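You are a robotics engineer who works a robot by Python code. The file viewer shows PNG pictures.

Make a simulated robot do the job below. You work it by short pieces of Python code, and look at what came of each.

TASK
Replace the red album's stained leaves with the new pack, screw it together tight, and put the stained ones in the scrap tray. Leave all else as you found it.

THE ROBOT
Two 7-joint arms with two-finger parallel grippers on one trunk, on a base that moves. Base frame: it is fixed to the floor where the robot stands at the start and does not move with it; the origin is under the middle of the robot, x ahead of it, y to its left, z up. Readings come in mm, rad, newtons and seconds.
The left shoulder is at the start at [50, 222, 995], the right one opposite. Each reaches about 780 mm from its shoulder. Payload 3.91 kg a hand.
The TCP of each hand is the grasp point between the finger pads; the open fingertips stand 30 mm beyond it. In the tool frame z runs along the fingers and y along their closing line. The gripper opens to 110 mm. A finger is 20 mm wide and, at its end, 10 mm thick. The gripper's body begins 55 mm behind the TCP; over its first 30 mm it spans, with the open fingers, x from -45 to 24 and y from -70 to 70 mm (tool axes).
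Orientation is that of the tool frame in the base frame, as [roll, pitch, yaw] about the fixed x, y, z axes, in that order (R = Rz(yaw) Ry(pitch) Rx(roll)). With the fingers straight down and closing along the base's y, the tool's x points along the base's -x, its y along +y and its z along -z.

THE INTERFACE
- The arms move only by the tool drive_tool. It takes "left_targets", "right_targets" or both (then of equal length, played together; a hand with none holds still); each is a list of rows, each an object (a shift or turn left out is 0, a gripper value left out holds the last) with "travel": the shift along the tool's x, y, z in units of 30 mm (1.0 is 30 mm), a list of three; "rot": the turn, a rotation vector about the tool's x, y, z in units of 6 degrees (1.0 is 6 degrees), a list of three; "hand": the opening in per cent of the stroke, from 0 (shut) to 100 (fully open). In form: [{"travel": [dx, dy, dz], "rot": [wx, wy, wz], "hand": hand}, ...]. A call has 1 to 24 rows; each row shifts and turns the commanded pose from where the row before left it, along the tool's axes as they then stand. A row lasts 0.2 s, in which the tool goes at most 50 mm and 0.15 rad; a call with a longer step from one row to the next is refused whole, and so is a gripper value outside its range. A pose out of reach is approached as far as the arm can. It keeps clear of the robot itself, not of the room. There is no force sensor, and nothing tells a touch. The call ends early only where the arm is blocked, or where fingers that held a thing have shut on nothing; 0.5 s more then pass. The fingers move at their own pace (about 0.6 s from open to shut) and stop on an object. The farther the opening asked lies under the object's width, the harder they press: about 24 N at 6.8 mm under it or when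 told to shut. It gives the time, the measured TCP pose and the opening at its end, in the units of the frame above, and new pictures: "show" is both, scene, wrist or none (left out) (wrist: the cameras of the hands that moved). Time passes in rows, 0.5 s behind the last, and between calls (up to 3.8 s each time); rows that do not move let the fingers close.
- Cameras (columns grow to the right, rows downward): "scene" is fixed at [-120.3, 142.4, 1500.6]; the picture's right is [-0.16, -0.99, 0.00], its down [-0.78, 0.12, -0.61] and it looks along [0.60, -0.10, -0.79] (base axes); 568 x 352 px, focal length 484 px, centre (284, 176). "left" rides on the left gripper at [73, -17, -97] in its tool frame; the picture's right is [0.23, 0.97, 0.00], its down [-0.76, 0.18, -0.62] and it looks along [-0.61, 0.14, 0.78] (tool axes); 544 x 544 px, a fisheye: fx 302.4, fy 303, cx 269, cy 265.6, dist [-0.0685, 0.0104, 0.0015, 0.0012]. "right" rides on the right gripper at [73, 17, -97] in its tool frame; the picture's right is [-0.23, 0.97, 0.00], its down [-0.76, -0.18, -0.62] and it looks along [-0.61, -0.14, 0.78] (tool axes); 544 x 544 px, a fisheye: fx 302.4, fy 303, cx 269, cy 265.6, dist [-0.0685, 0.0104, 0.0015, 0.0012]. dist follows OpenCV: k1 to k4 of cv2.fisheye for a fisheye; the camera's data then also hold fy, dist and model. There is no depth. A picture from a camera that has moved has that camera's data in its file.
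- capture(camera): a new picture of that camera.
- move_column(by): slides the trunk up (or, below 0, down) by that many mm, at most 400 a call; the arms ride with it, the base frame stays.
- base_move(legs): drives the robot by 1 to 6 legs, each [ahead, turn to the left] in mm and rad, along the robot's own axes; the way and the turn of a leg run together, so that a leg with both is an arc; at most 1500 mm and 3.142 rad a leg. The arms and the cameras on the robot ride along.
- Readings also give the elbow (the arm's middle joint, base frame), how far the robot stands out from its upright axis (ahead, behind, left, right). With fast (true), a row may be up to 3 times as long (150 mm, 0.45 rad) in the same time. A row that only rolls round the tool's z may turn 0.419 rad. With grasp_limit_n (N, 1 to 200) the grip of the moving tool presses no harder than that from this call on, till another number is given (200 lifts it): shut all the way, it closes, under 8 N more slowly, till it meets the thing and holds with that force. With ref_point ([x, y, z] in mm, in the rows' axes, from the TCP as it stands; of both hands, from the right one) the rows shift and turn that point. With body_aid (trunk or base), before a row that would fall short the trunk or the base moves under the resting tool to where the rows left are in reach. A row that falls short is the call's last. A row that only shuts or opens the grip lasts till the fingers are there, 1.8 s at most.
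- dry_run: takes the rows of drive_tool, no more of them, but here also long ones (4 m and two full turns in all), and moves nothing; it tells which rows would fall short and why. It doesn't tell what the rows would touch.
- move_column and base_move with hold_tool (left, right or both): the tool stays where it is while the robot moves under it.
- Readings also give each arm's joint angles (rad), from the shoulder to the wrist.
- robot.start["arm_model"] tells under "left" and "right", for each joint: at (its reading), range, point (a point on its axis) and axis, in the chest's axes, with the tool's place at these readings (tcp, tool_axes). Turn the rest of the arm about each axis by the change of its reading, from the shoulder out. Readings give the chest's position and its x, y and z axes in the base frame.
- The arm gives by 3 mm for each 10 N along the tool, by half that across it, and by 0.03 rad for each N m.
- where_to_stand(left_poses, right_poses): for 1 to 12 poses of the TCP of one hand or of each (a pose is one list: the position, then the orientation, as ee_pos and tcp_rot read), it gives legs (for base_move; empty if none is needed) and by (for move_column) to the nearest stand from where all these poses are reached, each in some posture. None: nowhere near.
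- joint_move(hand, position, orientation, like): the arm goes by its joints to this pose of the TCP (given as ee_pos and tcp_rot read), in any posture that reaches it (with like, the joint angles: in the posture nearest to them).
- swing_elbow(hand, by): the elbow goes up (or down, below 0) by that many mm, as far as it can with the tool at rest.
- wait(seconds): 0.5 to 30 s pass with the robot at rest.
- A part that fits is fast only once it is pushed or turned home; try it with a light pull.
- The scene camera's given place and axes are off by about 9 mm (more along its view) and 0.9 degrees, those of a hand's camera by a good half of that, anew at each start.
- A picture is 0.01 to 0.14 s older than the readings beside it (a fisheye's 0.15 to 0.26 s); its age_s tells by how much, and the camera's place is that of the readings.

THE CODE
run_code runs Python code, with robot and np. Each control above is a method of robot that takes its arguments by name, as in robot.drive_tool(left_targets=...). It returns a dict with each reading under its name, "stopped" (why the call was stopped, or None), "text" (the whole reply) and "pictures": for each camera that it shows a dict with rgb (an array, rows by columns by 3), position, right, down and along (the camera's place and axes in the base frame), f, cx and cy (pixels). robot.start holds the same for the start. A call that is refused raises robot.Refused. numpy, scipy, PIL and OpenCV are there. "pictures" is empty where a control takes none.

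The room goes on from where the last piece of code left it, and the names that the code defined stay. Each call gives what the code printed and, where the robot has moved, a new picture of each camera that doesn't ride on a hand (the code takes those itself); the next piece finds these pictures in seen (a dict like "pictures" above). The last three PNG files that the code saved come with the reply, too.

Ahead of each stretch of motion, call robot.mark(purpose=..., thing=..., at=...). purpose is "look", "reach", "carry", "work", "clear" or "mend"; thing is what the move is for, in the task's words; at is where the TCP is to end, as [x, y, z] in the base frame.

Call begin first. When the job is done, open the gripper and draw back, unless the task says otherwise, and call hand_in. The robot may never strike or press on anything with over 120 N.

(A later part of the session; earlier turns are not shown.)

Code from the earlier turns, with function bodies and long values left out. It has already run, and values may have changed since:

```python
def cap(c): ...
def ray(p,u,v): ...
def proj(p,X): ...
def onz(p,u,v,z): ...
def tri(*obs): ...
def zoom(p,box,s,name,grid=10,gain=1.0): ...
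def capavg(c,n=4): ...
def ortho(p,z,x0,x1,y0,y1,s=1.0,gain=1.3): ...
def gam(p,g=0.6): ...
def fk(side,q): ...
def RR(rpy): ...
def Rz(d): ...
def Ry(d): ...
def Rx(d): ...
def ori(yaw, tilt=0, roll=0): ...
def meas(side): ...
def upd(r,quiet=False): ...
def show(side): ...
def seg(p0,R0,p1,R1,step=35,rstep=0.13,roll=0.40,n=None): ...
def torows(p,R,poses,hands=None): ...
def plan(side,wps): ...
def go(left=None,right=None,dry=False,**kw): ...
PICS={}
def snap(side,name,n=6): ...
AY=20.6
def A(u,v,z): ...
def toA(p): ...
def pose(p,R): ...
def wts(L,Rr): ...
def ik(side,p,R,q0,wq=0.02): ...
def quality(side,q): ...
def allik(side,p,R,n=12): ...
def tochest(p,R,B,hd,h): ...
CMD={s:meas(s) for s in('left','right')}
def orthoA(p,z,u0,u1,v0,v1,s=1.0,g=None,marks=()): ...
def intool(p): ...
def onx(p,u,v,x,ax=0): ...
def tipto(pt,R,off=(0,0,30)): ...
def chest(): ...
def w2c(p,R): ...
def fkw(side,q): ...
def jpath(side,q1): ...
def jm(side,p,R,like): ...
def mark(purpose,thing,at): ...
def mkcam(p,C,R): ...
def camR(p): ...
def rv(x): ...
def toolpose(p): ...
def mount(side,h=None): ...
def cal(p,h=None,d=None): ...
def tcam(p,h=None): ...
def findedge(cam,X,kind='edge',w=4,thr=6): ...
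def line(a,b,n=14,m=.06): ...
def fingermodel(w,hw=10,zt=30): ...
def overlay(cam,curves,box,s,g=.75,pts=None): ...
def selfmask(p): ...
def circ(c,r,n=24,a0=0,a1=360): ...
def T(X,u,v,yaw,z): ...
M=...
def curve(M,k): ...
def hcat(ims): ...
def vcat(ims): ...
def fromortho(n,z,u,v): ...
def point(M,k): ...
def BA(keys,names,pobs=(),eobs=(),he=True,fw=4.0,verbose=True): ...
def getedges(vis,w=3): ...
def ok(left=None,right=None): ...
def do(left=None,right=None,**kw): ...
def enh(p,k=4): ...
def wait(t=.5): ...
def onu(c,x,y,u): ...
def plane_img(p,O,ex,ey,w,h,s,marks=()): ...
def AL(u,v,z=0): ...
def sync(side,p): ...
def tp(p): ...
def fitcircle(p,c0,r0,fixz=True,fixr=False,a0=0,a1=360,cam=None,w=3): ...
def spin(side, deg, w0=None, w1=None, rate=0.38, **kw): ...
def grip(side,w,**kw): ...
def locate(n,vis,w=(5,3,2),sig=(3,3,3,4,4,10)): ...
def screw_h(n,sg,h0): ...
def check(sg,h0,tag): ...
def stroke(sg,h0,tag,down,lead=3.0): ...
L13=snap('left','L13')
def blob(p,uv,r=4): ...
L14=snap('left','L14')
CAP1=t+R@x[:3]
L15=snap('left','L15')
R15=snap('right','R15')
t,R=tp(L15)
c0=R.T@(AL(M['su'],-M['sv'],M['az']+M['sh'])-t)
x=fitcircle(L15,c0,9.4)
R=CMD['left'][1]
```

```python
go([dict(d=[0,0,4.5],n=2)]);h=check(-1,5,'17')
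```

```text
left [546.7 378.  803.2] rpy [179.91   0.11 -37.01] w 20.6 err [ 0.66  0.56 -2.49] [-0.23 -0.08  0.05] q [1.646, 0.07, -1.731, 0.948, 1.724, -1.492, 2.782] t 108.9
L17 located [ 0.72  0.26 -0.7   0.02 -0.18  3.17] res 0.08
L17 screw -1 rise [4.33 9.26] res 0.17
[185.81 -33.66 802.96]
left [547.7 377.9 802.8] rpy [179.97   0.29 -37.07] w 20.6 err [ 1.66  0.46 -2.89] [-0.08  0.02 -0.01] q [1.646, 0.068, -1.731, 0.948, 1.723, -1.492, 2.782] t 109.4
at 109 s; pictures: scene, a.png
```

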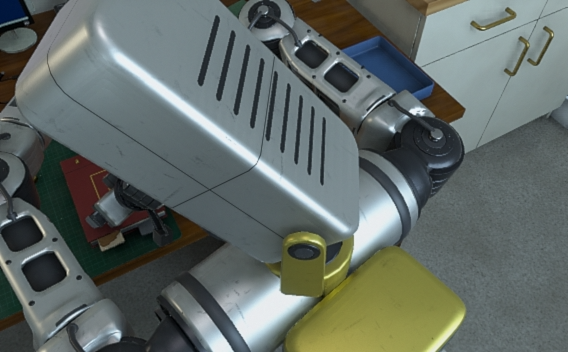

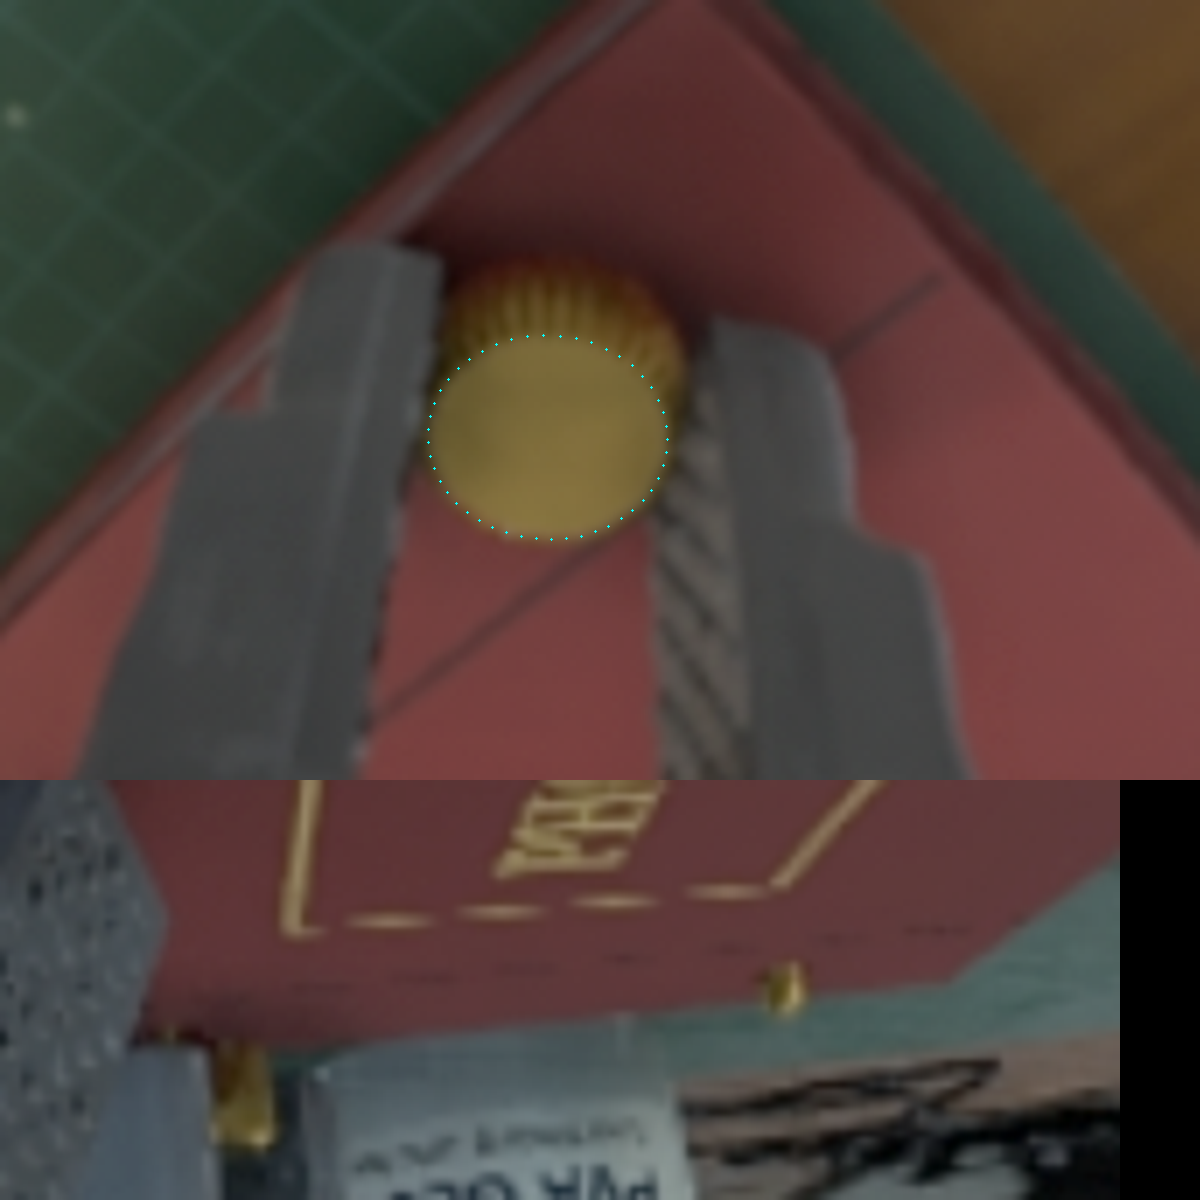

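```python
h=stroke(-1,6,'18',3.0,3.5)
```

```text
left [546.5 378.9 802.6] rpy [179.85   0.17 -37.07] w 20.6 err [ 0.46  1.46 -0.09] [-0.24 -0.   -0.01] q [1.644, 0.07, -1.73, 0.946, 1.723, -1.492, 2.779] t 109.8
left [546.3 378.6 802.3] rpy [179.97   0.17   0.46] w 20.6 err [ 0.26  1.16 -0.39] [-0.26 -0.06 -0.48] q [1.581, 0.073, -1.607, 0.948, 1.6, -1.553, -2.841] t 114.2
left [546.4 379.  802.4] rpy [-179.91    0.46    0.52] w 20.6 err [ 0.36  1.56 -3.79] [-0.14  0.23 -0.42] q [1.583, 0.072, -1.607, 0.941, 1.6, -1.557, -2.843] t 114.6
left [546.2 377.3 805.5] rpy [179.79   0.29 -37.01] w 20.6 err [ 0.16 -0.14 -0.69] [-0.22  0.12  0.05] q [1.639, 0.065, -1.712, 0.937, 1.707, -1.508, 2.779] t 118.3
L18 located [ 1.    0.35 -0.15  0.02 -0.01 -0.15] res 0.11
L18 screw -1 rise [5.84 9.99] res 0.94
[185.33 -34.72 805.67]
left [546.2 377.3 805.7] rpy [179.85   0.29 -37.13] w 20.6 err [ 0.16 -0.14 -0.49] [-0.17  0.09 -0.06] q [1.639, 0.065, -1.71, 0.937, 1.707, -1.508, 2.777] t 118.8
at 119 s; pictures: scene, a.png
```

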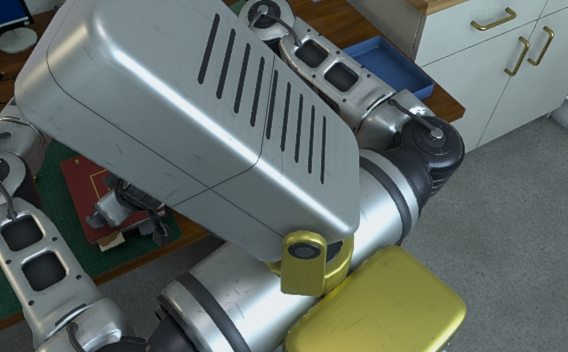

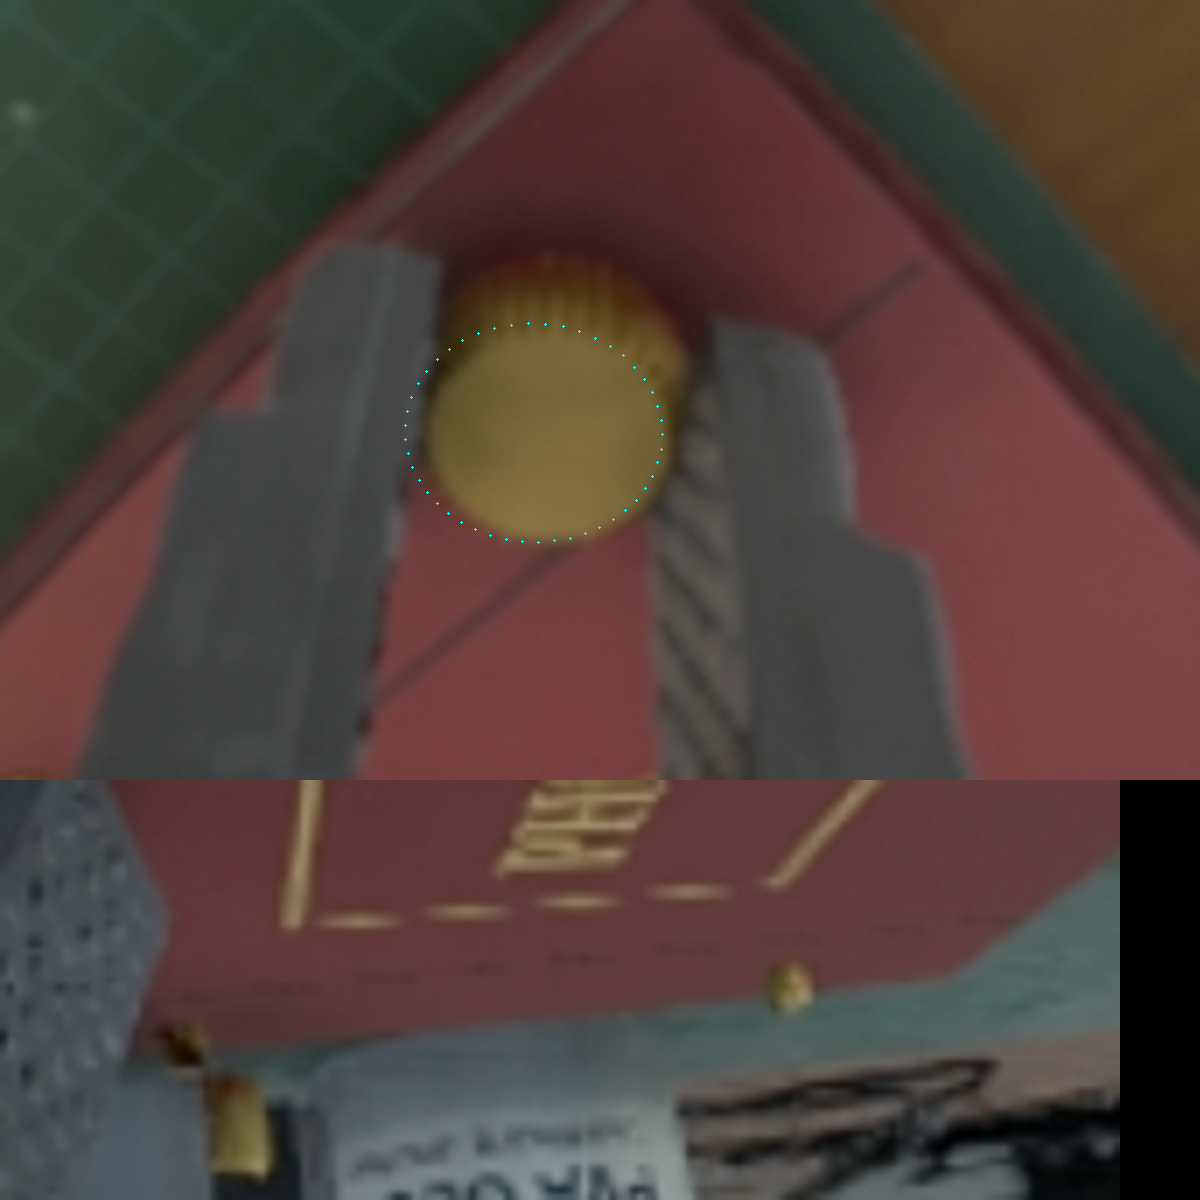

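```python
CMD['left']=toolpose(PICS['L18'])
mark('carry',"red album's right screw cap",A(155,130,776))
do([dict(d=[0,0,12],n=2),dict(p=A(160,118,818),R=ori(AY+10),rstep=.145),dict(p=A(155,130,795),R=ori(AY),n=2),dict(p=A(155,130,779),n=2),dict(p=A(155,130,776),n=2)]);grip('left',36);wait()
L19=snap('left','L19')
t,R=toolpose(L19);c0=R.T@(A(155,130,755.7)-t);x=fitcircle(L19,c0,9.4,w=4);print(x);CAP2=t+R@x[:3];print('cap2',toA(CAP2))
overlay(tcam(L19),[circ(x[:3],x[3],40)],(0,60,400,330),3).save('b.png')
CMD['left']=toolpose(L19)
RO=ori(AY+90,35)
wr=[dict(d=[0,0,15],n=2),dict(p=tipto(A(15,-95,805),RO),R=RO,w=110)]
print('right',ok(None,wr),ok(None,wr+[dict(p=A(-8,40,830),R=ori(AY)),dict(p=A(-8,40,780))]))
for roll in(90,-90):
    wl=[dict(d=[0,0,35]),dict(p=A(20,150,850),R=ori(AY,30,roll/3)),dict(p=A(-70,110,830),R=ori(AY,65,roll*.75)),dict(p=A(-80,70,790),R=ori(AY,84,roll))]
    print(roll,ok(wl))
```

```text
left [462.1 521.6 777.6] rpy [-179.91    0.17 -159.34] w 20.6 err [1.75 0.68 1.6 ] [-0.02 -0.19  0.06] q [1.604, 0.503, -1.714, 1.19, 1.644, -1.461, 0.461] t 123.4
left [461.8 521.5 777.8] rpy [-179.91    0.17 -159.34] w 35.7 err [1.45 0.58 1.8 ] [-0.02 -0.19  0.06] q [1.606, 0.504, -1.714, 1.192, 1.644, -1.461, 0.463] t 124.0
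[ 0.24  0.51 21.93  9.68]
cap2 [155.76 130.4  755.7 ]
right True True
DRY: left hand would fall short: row 10, 11, 12, 13, 14, 15, 16, 17, 18 (row 10: joint 4 at its end (1 is at the shoulder); short by 9.0 mm and 0.07 rad; the last pose is in reach with the trunk moved by 50.0 mm; with body_aid the robot looks for a place from which the rows are in reach)
90 False
DRY: left hand would fall short: row 10, 11, 12, 13, 14, 15, 16, 17, 18 (row 10: joint 4 at its end (1 is at the shoulder); short by 5.0 mm and 0.035 rad; the last pose is in reach with the trunk moved by 50.0 mm; with body_aid the robot looks for a place from which the rows are in reach)
-90 False
at 125 s; pictures: scene, b.png
```

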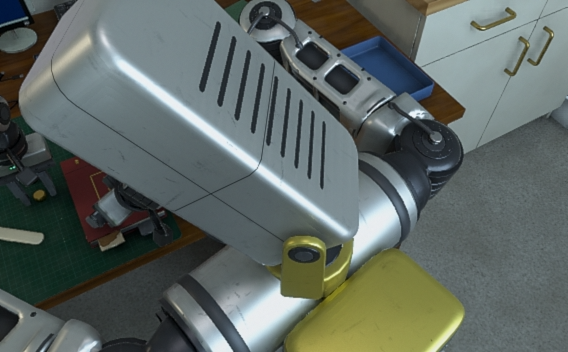

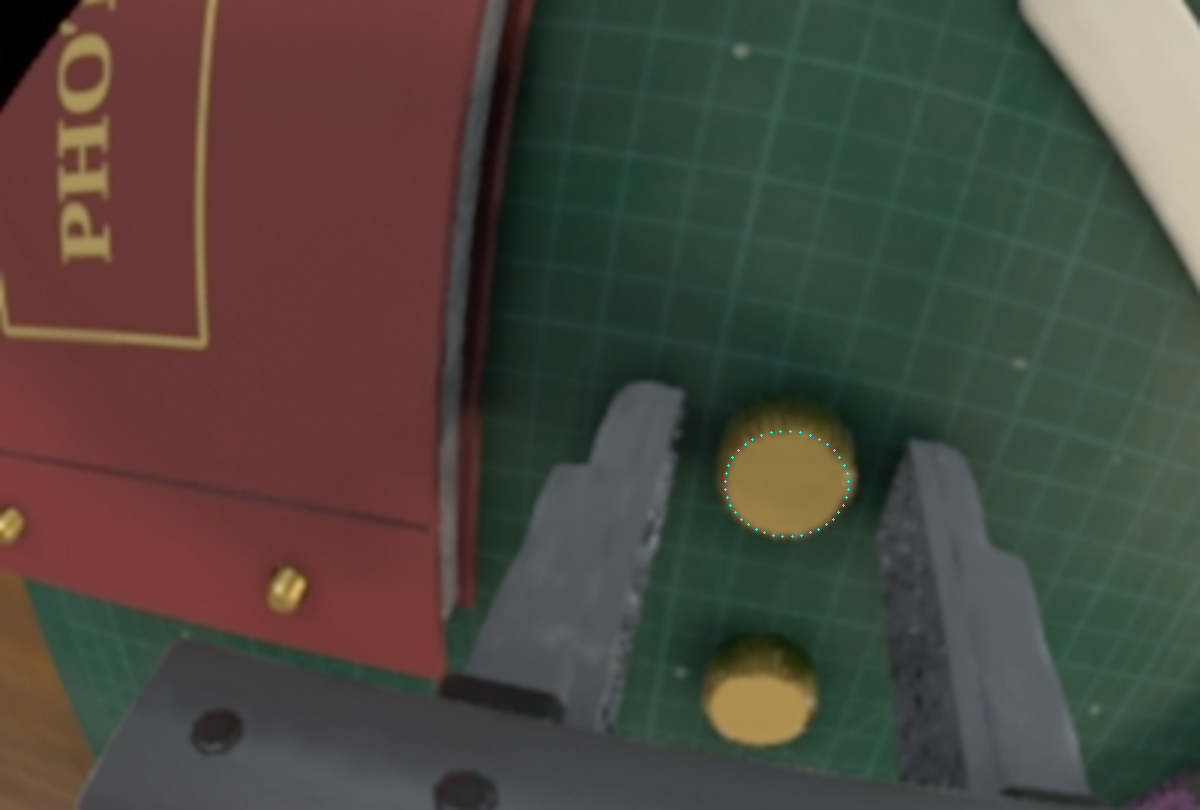

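```python
mark('clear','screw caps and cover',A(155,130,848))
r=robot.move_column(by=70);upd(r);print(r['text']);CMD={s:meas(s) for s in('left','right')}
wr=[dict(p=tipto(A(15,-95,805),RO),R=RO,w=110)]
print('right',ok(None,wr),ok(None,wr+[dict(p=A(-8,40,830),R=ori(AY)),dict(p=A(-8,40,780))]))
for roll in(90,-90):
    wl=[dict(p=A(-20,180,822),R=ori(AY,42,roll*.5),w=16),dict(p=A(-78,150,785),R=ori(AY,66,roll*.8)),dict(p=A(-84,60,778),R=ori(AY,84,roll)),dict(p=A(-62,6,771))]
    print(roll,ok(wl,wr))
```

```text
clock: 125.9
left_ee_pos: [461.9, 520.9, 845.0]
left_tcp_rot: [-3.14, 0.001, -2.781]
left_grip_width: 35.7
left_joint angles: [1.6, 0.504, -1.71, 1.192, 1.641, -1.461, 0.463]
left_elbow: [175.4, 532.0, 1062.1]
right_ee_pos: [400.5, 358.6, 862.8]
right_tcp_rot: [-3.137, 0.698, -2.345]
right_grip_width: 100.0
right_joint angles: [1.749, 0.028, -1.89, 1.894, 0.925, -1.33, 1.829]
right_elbow: [500.6, 76.8, 1106.3]
trunk travel left (down, up): [-301.0, 181.0]
robot x, y, heading: [98.1, 63.8, 0.579]
stands out: [603.0, 293.0, 415.0, 293.0]
chest position: [97.6, 64.3, 1060.0]
chest axes: [[0.8372, 0.547, -0.0001], [-0.547, 0.8372, -0.0001], [0.0001, 0.0001, 1.0]]
right True True
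DRY: left hand would fall short: row 20 (row 20: the arm would meet the robot's body; short by 25.0 mm and 0.0 rad; no clear posture reaches the last pose from here; it does with the base -100.0 mm ahead and 0.0 to the left; it does with the tool turned by [-0.087, 0.244, 0.0] rad about the base axes; with body_aid the robot looks for a place from which the rows are in reach)
90 False
DRY: left hand would fall short: row 19, 20 (row 19: the arm would meet the robot's body; short by 5.0 mm and 0.0 rad; no clear posture reaches the last pose from here; it does with the base -100.0 mm ahead and 0.0 to the left; it does with the tool turned by [0.052, -0.175, -0.192] rad about the base axes; with body_aid the robot looks for a place from which the rows are in reach)
-90 False
at 126 s; pictures: scene
```

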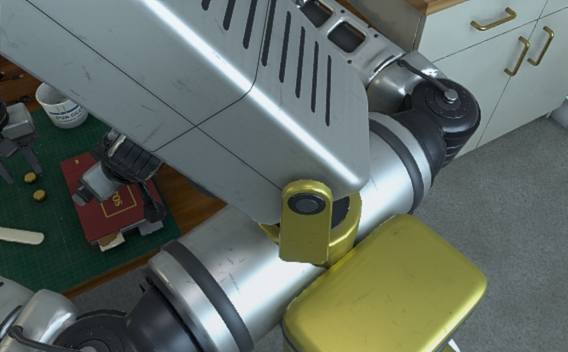

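```python
for roll in(90,-90):
  for yaw in(0,-6,-12):
    Rg=ori(AY+yaw,84,roll)
    wl=[dict(p=A(-20,180,822),R=ori(AY+yaw/2,42,roll*.5),w=16),dict(p=A(-78,150,785),R=ori(AY+yaw,66,roll*.8)),dict(p=A(-66,60,778),R=Rg,n=2),dict(p=tipto(A(-28,5-yaw*.5,771),Rg),n=2),dict(p=tipto(A(4,2,769),Rg),n=1),dict(p=tipto(A(22,0,785),Rg),n=1),dict(p=tipto(A(22,0,820),Rg),n=1),dict(p=tipto(A(-40,300,820),Rg),n=1),dict(p=tipto(A(-85,440,750),Rg),n=1)]
    print(roll,yaw,len(plan('left',wl)[0]),ok(wl,wr))
```

```text
90 0 23 True
90 -6 24 True
90 -12 24 True
DRY: left hand would fall short: row 18, 19 (row 18: the arm would meet the robot's body; short by 26.0 mm and 0.0 rad; another posture of the arm reaches the last pose; with body_aid the robot looks for a place from which the rows are in reach)
-90 0 23 False
-90 -6 22 True
-90 -12 22 True
at 126 s; pictures: scene
```

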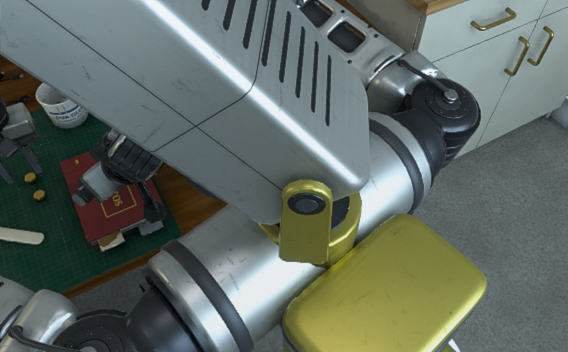

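```python
roll=90;yaw=-3;Rg=ori(AY+yaw,84,roll)
wl=[dict(p=A(-20,180,824),R=ori(AY+yaw/2,42,roll*.5),w=16),dict(p=A(-78,150,788),R=ori(AY+yaw,66,roll*.8)),dict(p=A(-68,60,779),R=Rg),dict(p=tipto(A(-28,8,771),Rg),n=3)]
wr=[dict(p=tipto(A(15,-95,805),RO),R=RO,w=110,n=16)]
mark('reach',"red album's front cover",tipto(A(-28,8,771),Rg))
do(wl,wr);wait()
L20=snap('left','L20');R20=snap('right','R20')
def albumlines():
    L=[]
    for u,w,z in((0,69.7,767.1),(0,69.7,763.5),(3,66.8,755.3),(0,69.7,747.5)): L.append(line(AL(u,-w,z),AL(u,w,z),15,0))
    return L
overlay(cal(L20),albumlines(),(140,0,400,330),3).save('a.png')
overlay(cal(R20),albumlines()+[curve(M,k) for k in'gN gF gL gR'.split()],(0,100,544,350),2).save('b.png')
```

```text
left [304.  335.5 774.5] rpy [ 95.91   0.17 107.49] w 15.7 err [0.46 2.18 0.36] [-0.14 -0.13 -0.11] q [0.773, 0.831, -2.065, 2.264, -1.096, -1.492, 0.307] t 131.3
right [414.2 244.3 830.5] rpy [-179.79   34.89  -69.33] w 110.2 err [-0.32 -0.64  0.93] [-0.04 -0.2  -0.05] q [1.948, 0.555, -2.271, 2.152, 1.389, -0.391, 0.284] t 131.3
at 132 s; pictures: scene, a.png, b.png
```

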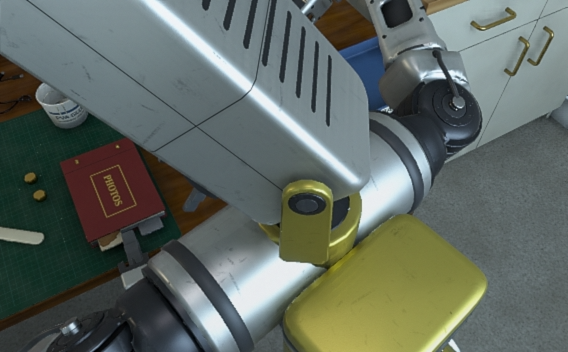

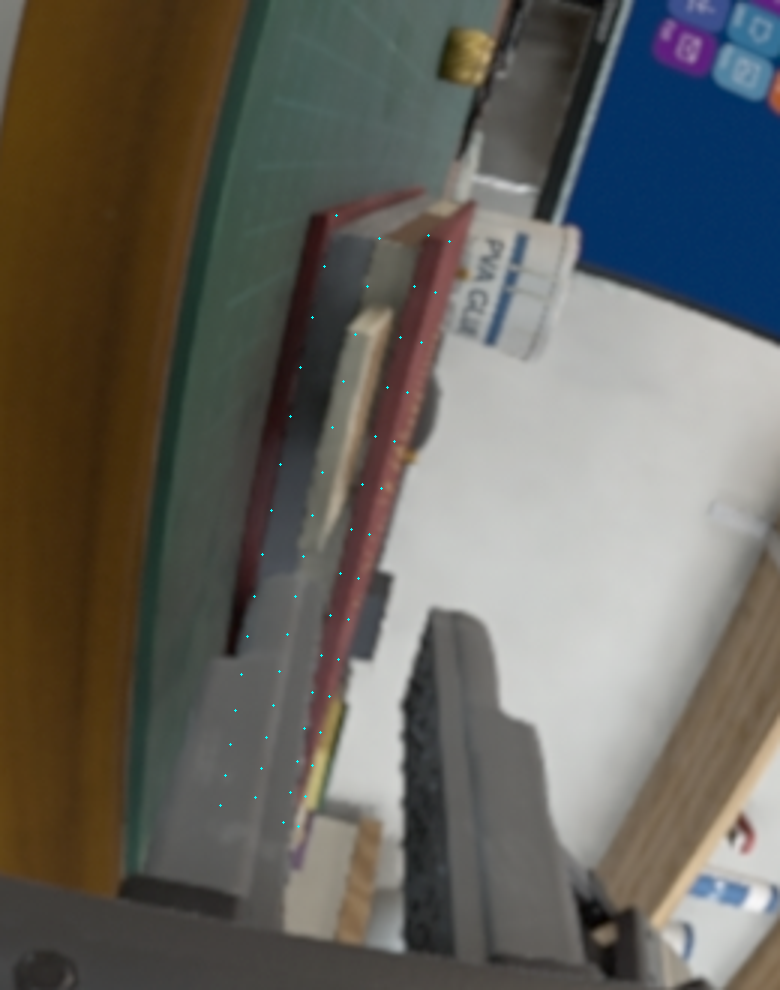

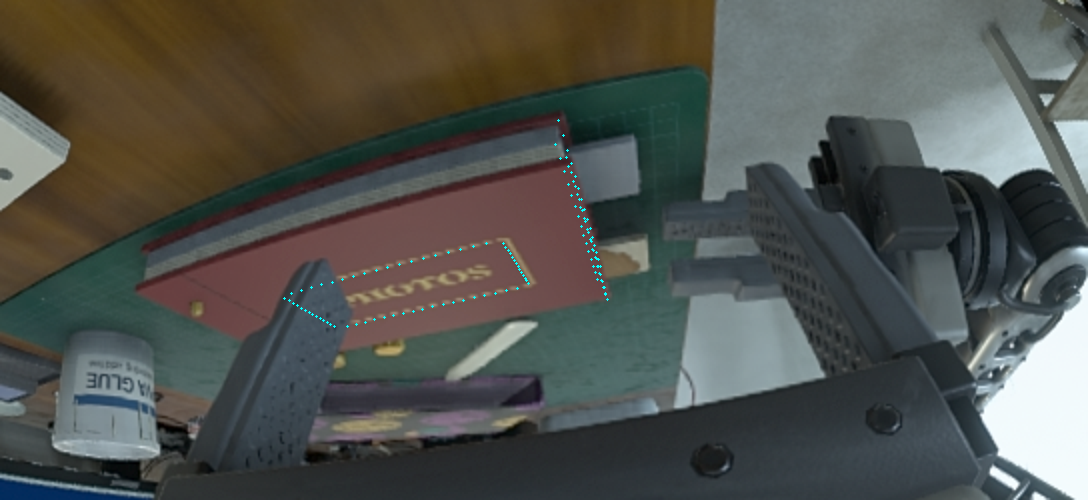

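```python
def refit(vis,keys=('au','av','ay'),ws=(5,3,2)):
    for n in vis:PICS[n].pop('d',None)
    for w in ws: BA(list(keys),list(vis),(),getedges(vis,w),he=False,verbose=w==ws[-1])
refit({'L18':'gN gF gL gR cr','L19':'gN gF gL gR cr','R20':'gN gF gL gR cr cL'})
t,R=toolpose(L20);print('lower pad tip',[toA(t+R@[x,-7.85,30]) for x in(10,-10)],R[:,1])
CMD['left']=toolpose(L20)
def padto(u,v,z,R=None,w=15.7): return tipto(AL(u,v,z),Rg if R is None else R,(0,-w/2,30))
do([dict(p=padto(-24,-.5,760.5),R=Rg,n=1),dict(p=padto(-2,-1,760),n=4)]);wait()
L21=snap('left','L21');R21=snap('right','R21')
t,R=toolpose(L21);print('lower pad tip',[toA(t+R@[x,-7.85,30]) for x in(10,-10)])
def fingersW(p):
    t,R=toolpose(p);return [X[::3]@R.T+t for X in fingermodel(p['w'])]
overlay(cal(L21),albumlines(),(170,0,340,280),4).rotate(90,expand=True).save('a.png')
overlay(cal(R21),fingersW(L21),(255,145,405,265),7).save('b.png')
```

```text
au=1.93(0.31) av=6.68(0.57) ay=0.03(0.20)
{'left': array([ -0.7 ,   4.27,  -3.35,   1.79, -13.3 ,  -6.92]), 'right': array([  1.03,   0.9 ,  -5.96, -12.97,  -4.01,  11.73])} [0.01 0.01 0.01 0.01 0.01 0.01 0.01 0.01 0.01 0.01 0.01 0.01]
{'L18': [0.3, 0.1, -0.1, 0.0, -0.2, -0.1], 'L19': [-0.8, -0.4, -0.3, 0.5, 0.2, -1.4], 'R20': [0.5, 0.3, 1.0, 2.2, -1.4, -0.4]}
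R20.cr:0.66/0.08 med 0.09919076419592582
lower pad tip [array([-28.07,  20.25, 763.76]), array([-29.17,   0.28, 763.82])] [0.1  0.03 0.99]
left [331.9 339.7 773.1] rpy [ 95.91   0.17 107.49] w 15.7 err [ 0.62 -1.51  2.16] [-0.14 -0.13 -0.11] q [0.799, 0.789, -2.009, 2.206, -1.023, -1.445, 0.312] t 133.2
lower pad tip [array([ -0.69,  14.64, 761.39]), array([ -1.8 ,  -5.33, 761.45])]
at 134 s; pictures: scene, a.png, b.png
```

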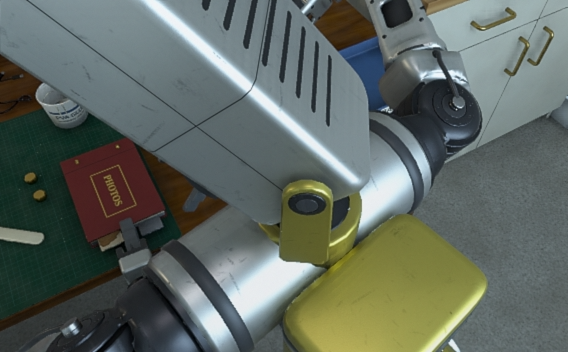

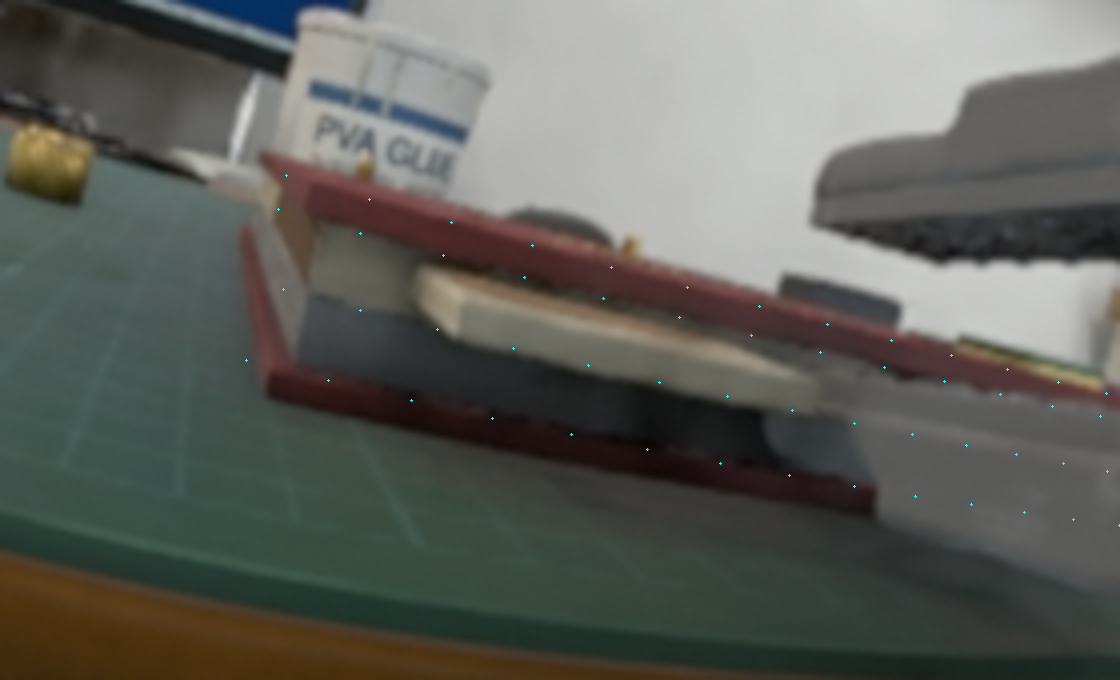

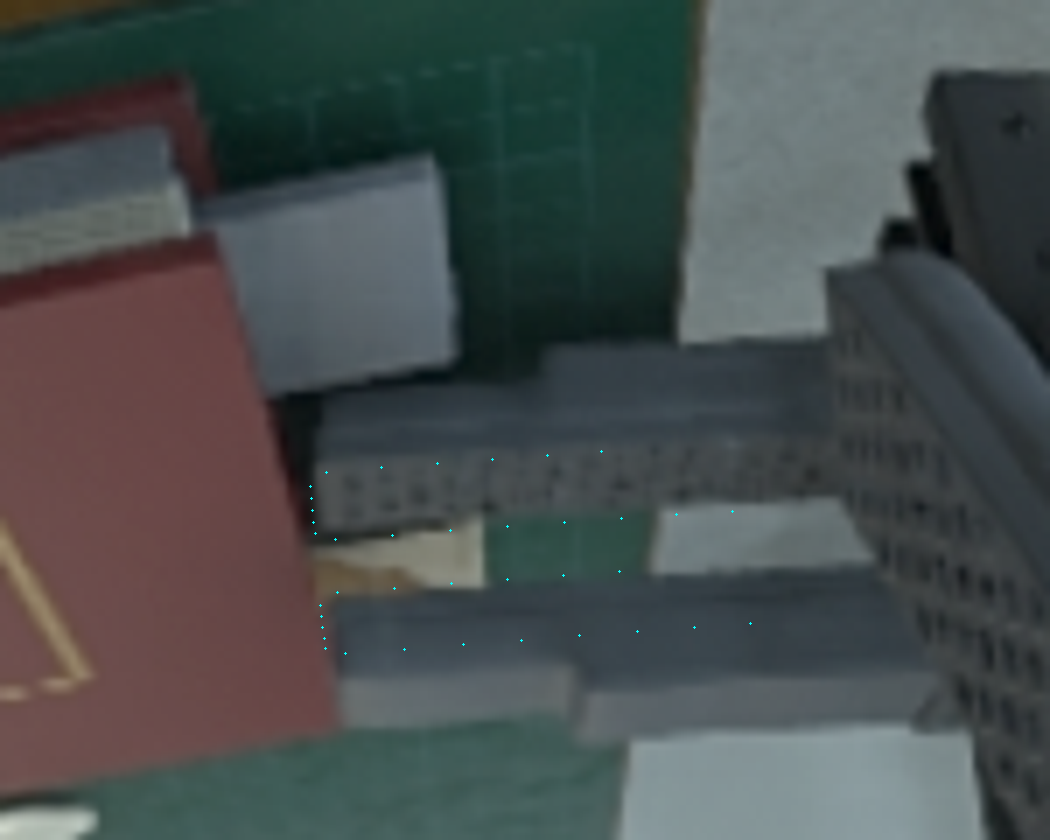

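```python
def rel(side,d=(0,0,0),dR=np.eye(3),off=(0,0,30),**k):
    p,R=CMD[side];off=np.array(off,float);R1=dR@R
    return dict(p=p+R@off+Rz(AY)@np.array(d,float)-R1@off,R=R1,**k)
def look2(tag):
    wait();a=snap('left','L'+tag);b=snap('right','R'+tag)
    t,R=toolpose(a);print('lower pad tip',[toA(t+R@[x,-a['w']/2,30]) for x in(10,-10)])
    overlay(cal(a),[],(170,0,340,280),4).rotate(90,expand=True).save('a.png')
    overlay(cal(b),[],(50,145,380,300),4).save('b.png')
mark('work',"red album's front cover",tipto(A(4,5,769),Rg))
do([rel('left',(5.4,0,-.5),Rz(2.5),n=3)]);look2('22')
overlay(cal(PICS['R22']),[],(255,145,405,265),7).save('b.png')
```

```text
left [337.  341.8 770.6] rpy [ 96.26  -0.57 110.12] w 15.7 err [ 0.24 -0.08  0.16] [0.45 0.44 0.02] q [0.785, 0.754, -1.979, 2.192, -0.984, -1.489, 0.279] t 134.5
lower pad tip [array([  4.97,  15.94, 759.77]), array([  4.77,  -4.06, 759.61])]
at 135 s; pictures: scene, a.png, b.png
```

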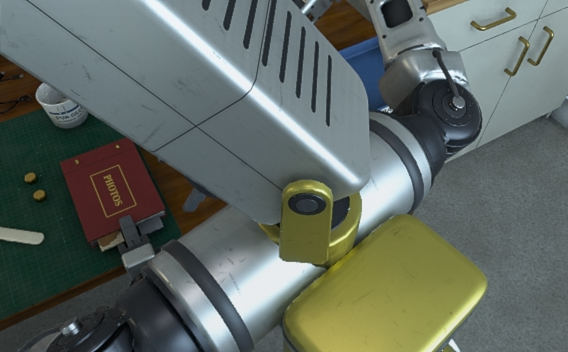

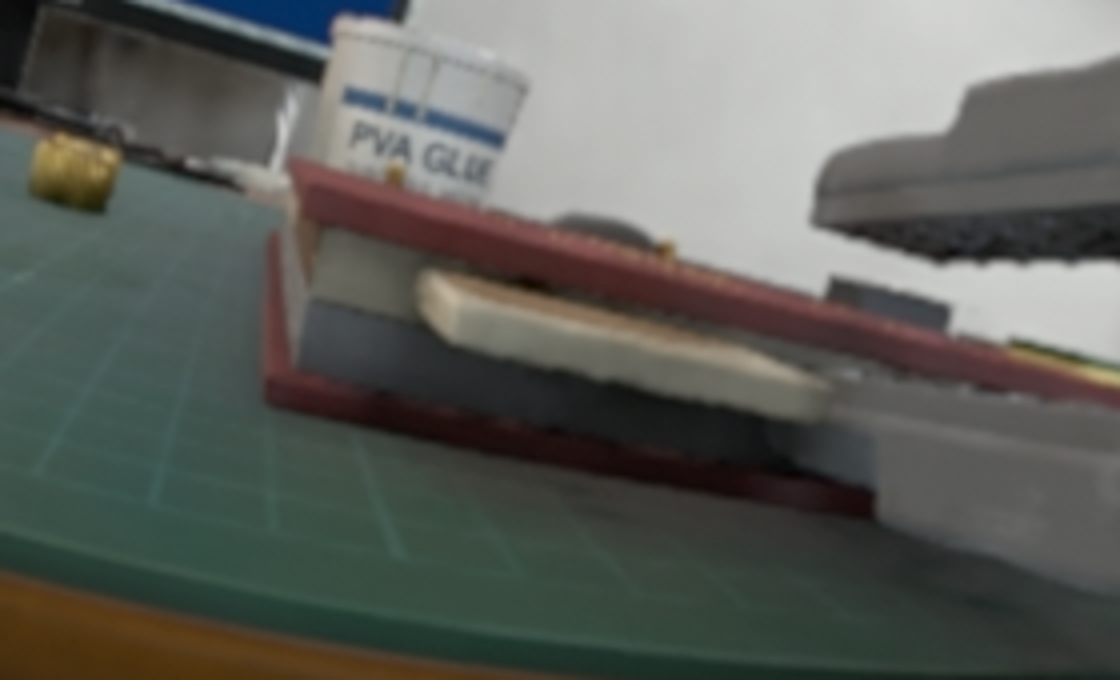

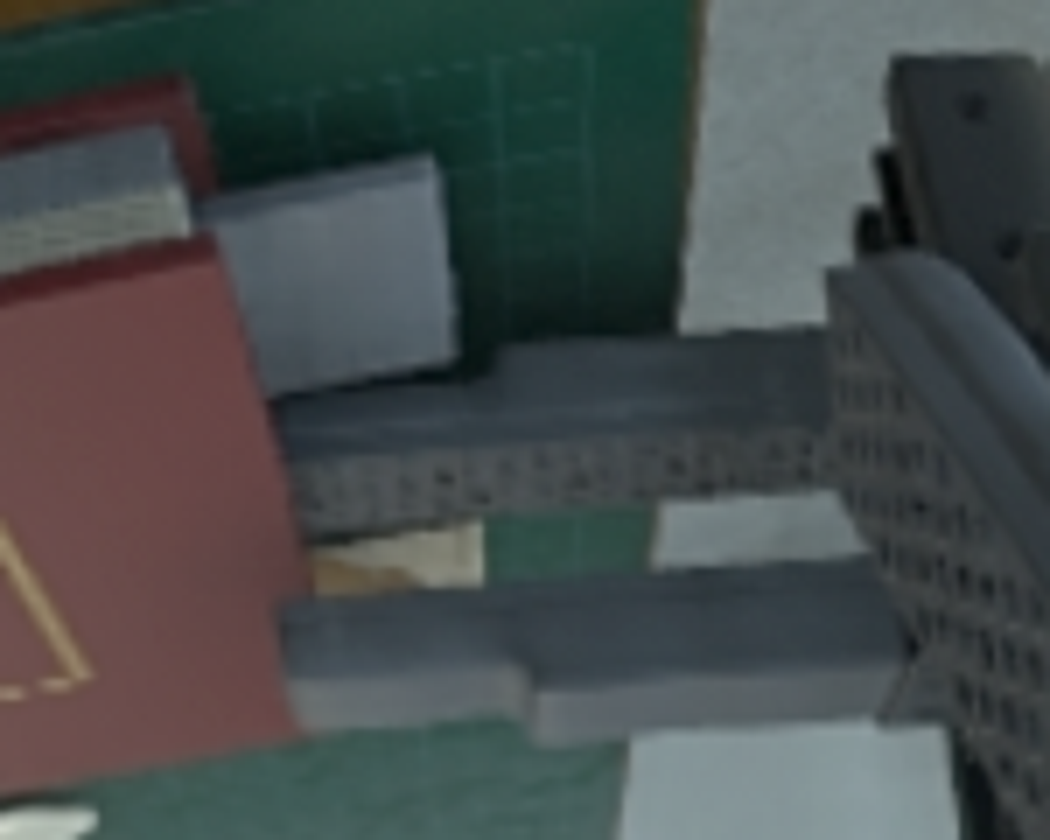

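```python
do([rel('left',(0,0,9),n=3),rel('left',(.5,0,8.5),n=3)]);look2('23')
```

```text
left [338.7 340.7 779.2] rpy [ 96.26  -0.46 110.12] w 16.0 err [ 1.48 -1.36  0.26] [0.34 0.4  0.02] q [0.794, 0.759, -1.97, 2.22, -0.972, -1.491, 0.258] t 136.3
lower pad tip [array([  5.67,  14.87, 768.42]), array([  5.47,  -5.13, 768.26])]
at 137 s; pictures: scene, a.png, b.png
```

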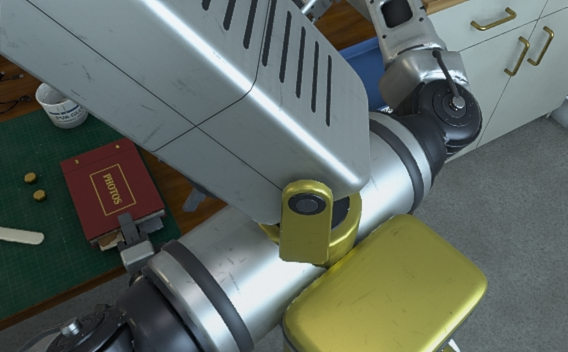

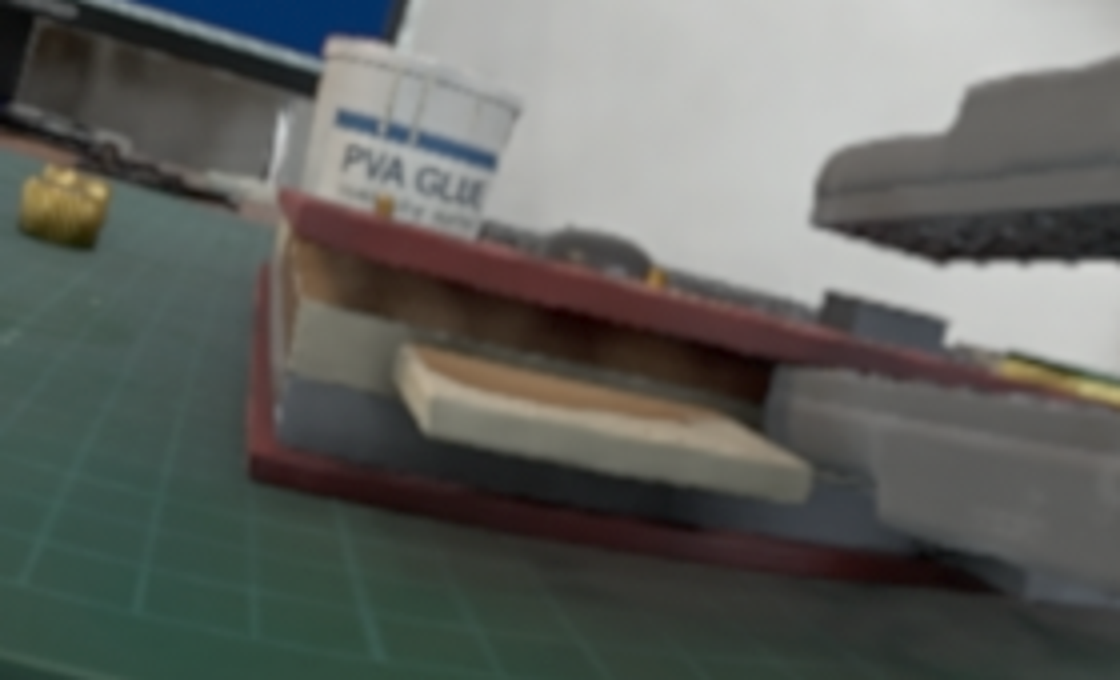

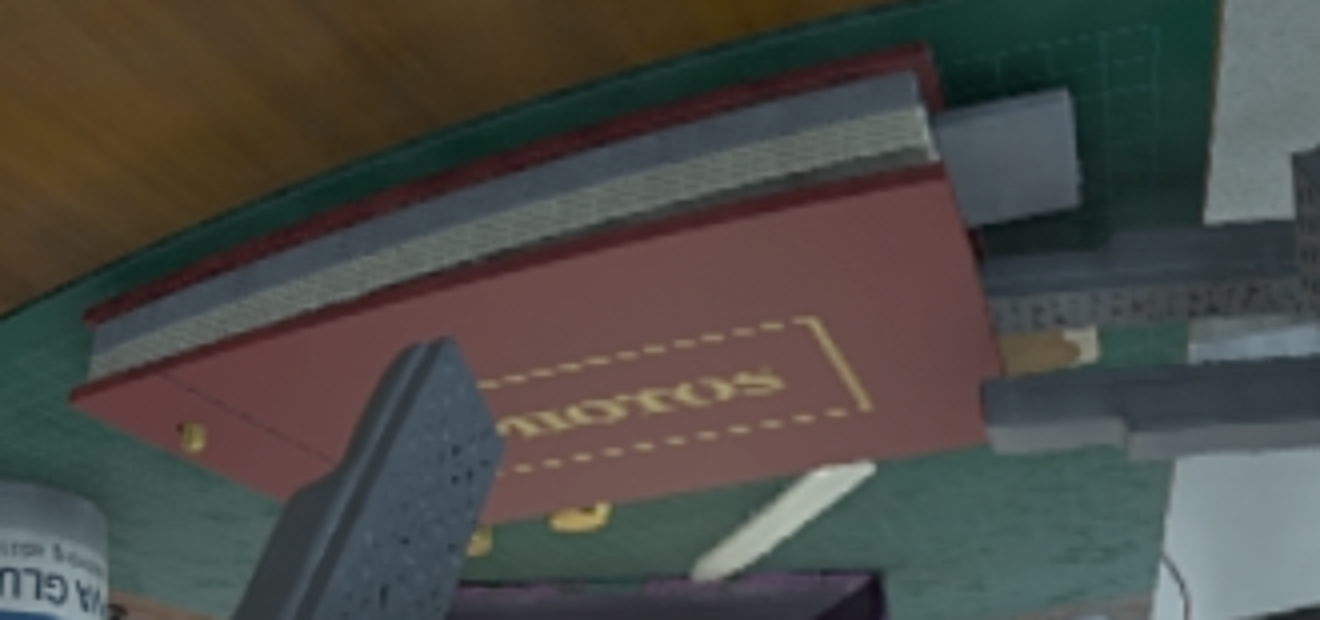

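```python
do([rel('left',(0,0,9),n=3),rel('left',(15,0,8),n=4)]);look2('24')
```

```text
left [352.8 346.6 787.1] rpy [ 96.09  -0.34 110.01] w 16.0 err [ 1.54 -0.73  0.16] [ 0.29  0.2  -0.09] q [0.841, 0.752, -1.951, 2.22, -0.915, -1.473, 0.251] t 138.5
lower pad tip [array([ 20.74,  14.72, 775.41]), array([ 20.54,  -5.28, 775.29])]
at 139 s; pictures: scene, a.png, b.png
```

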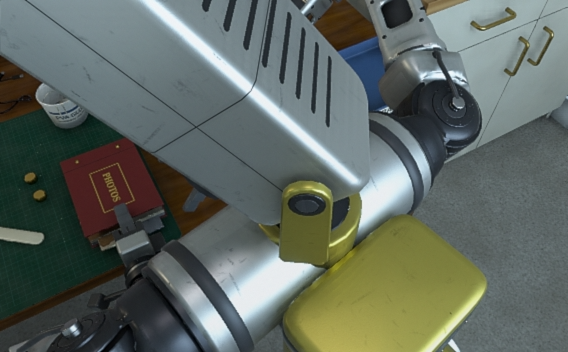

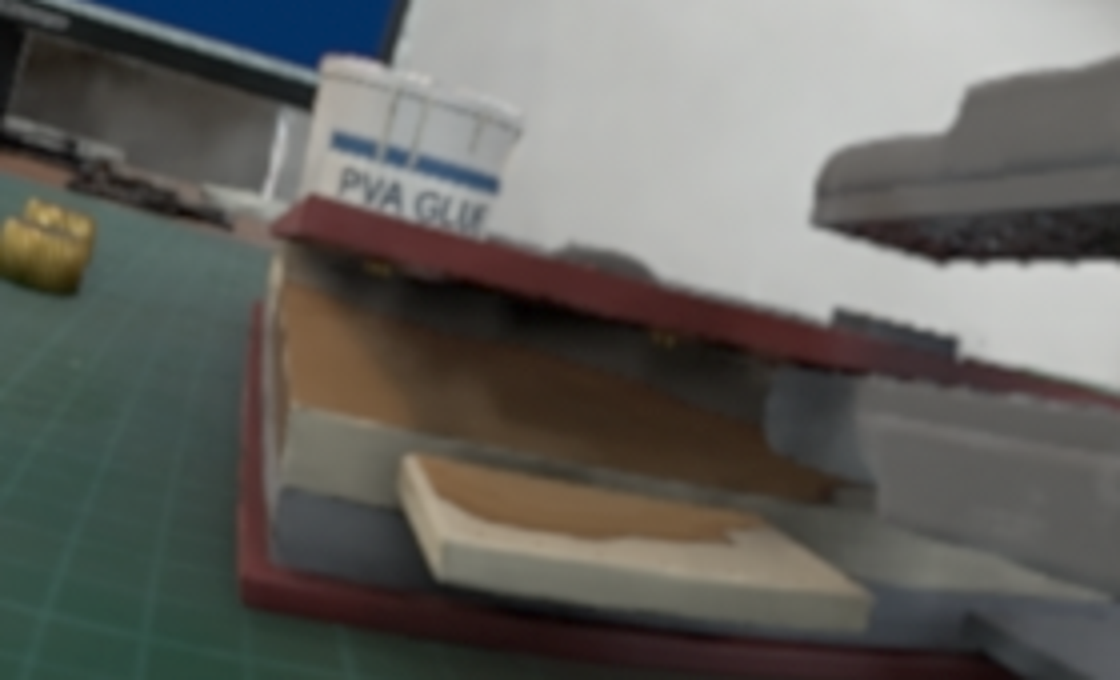

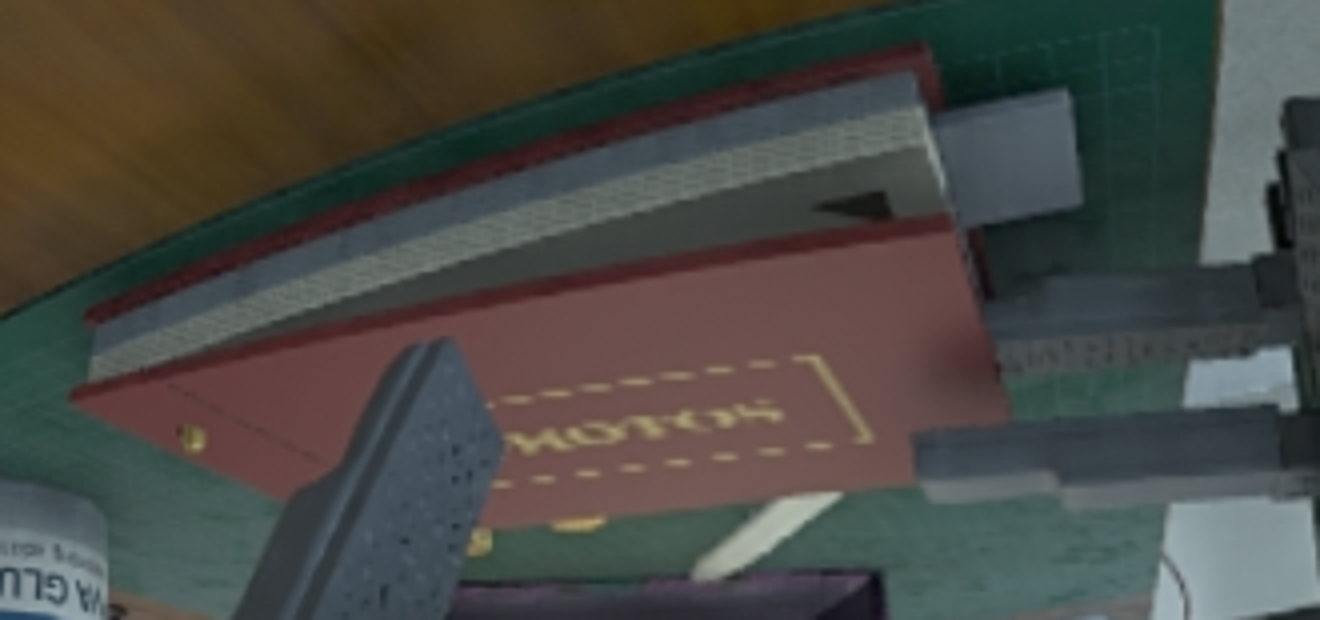

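```python
grip('left',0)
COVGRIP=(meas('left'),CMD['left'])
mark('carry',"red album's front cover",meas('left')[0]+[0,0,18])
do([rel('left',(-.5,0,18),n=5)]);look2('25')
```

```text
left [352.8 346.5 787. ] rpy [ 96.09  -0.34 109.95] w 3.1 err [ 1.54 -0.83  0.06] [ 0.29  0.2  -0.15] q [0.841, 0.752, -1.951, 2.22, -0.915, -1.471, 0.253] t 139.6
left [352.1 346.9 805.2] rpy [ 96.09  -0.23 109.95] w 3.1 err [ 1.3  -0.26  0.26] [ 0.19  0.16 -0.15] q [0.857, 0.768, -1.932, 2.279, -0.887, -1.48, 0.211] t 141.0
lower pad tip [array([ 21.06,  14.66, 800.4 ]), array([ 20.83,  -5.34, 800.31])]
at 141 s; pictures: scene, a.png, b.png
```

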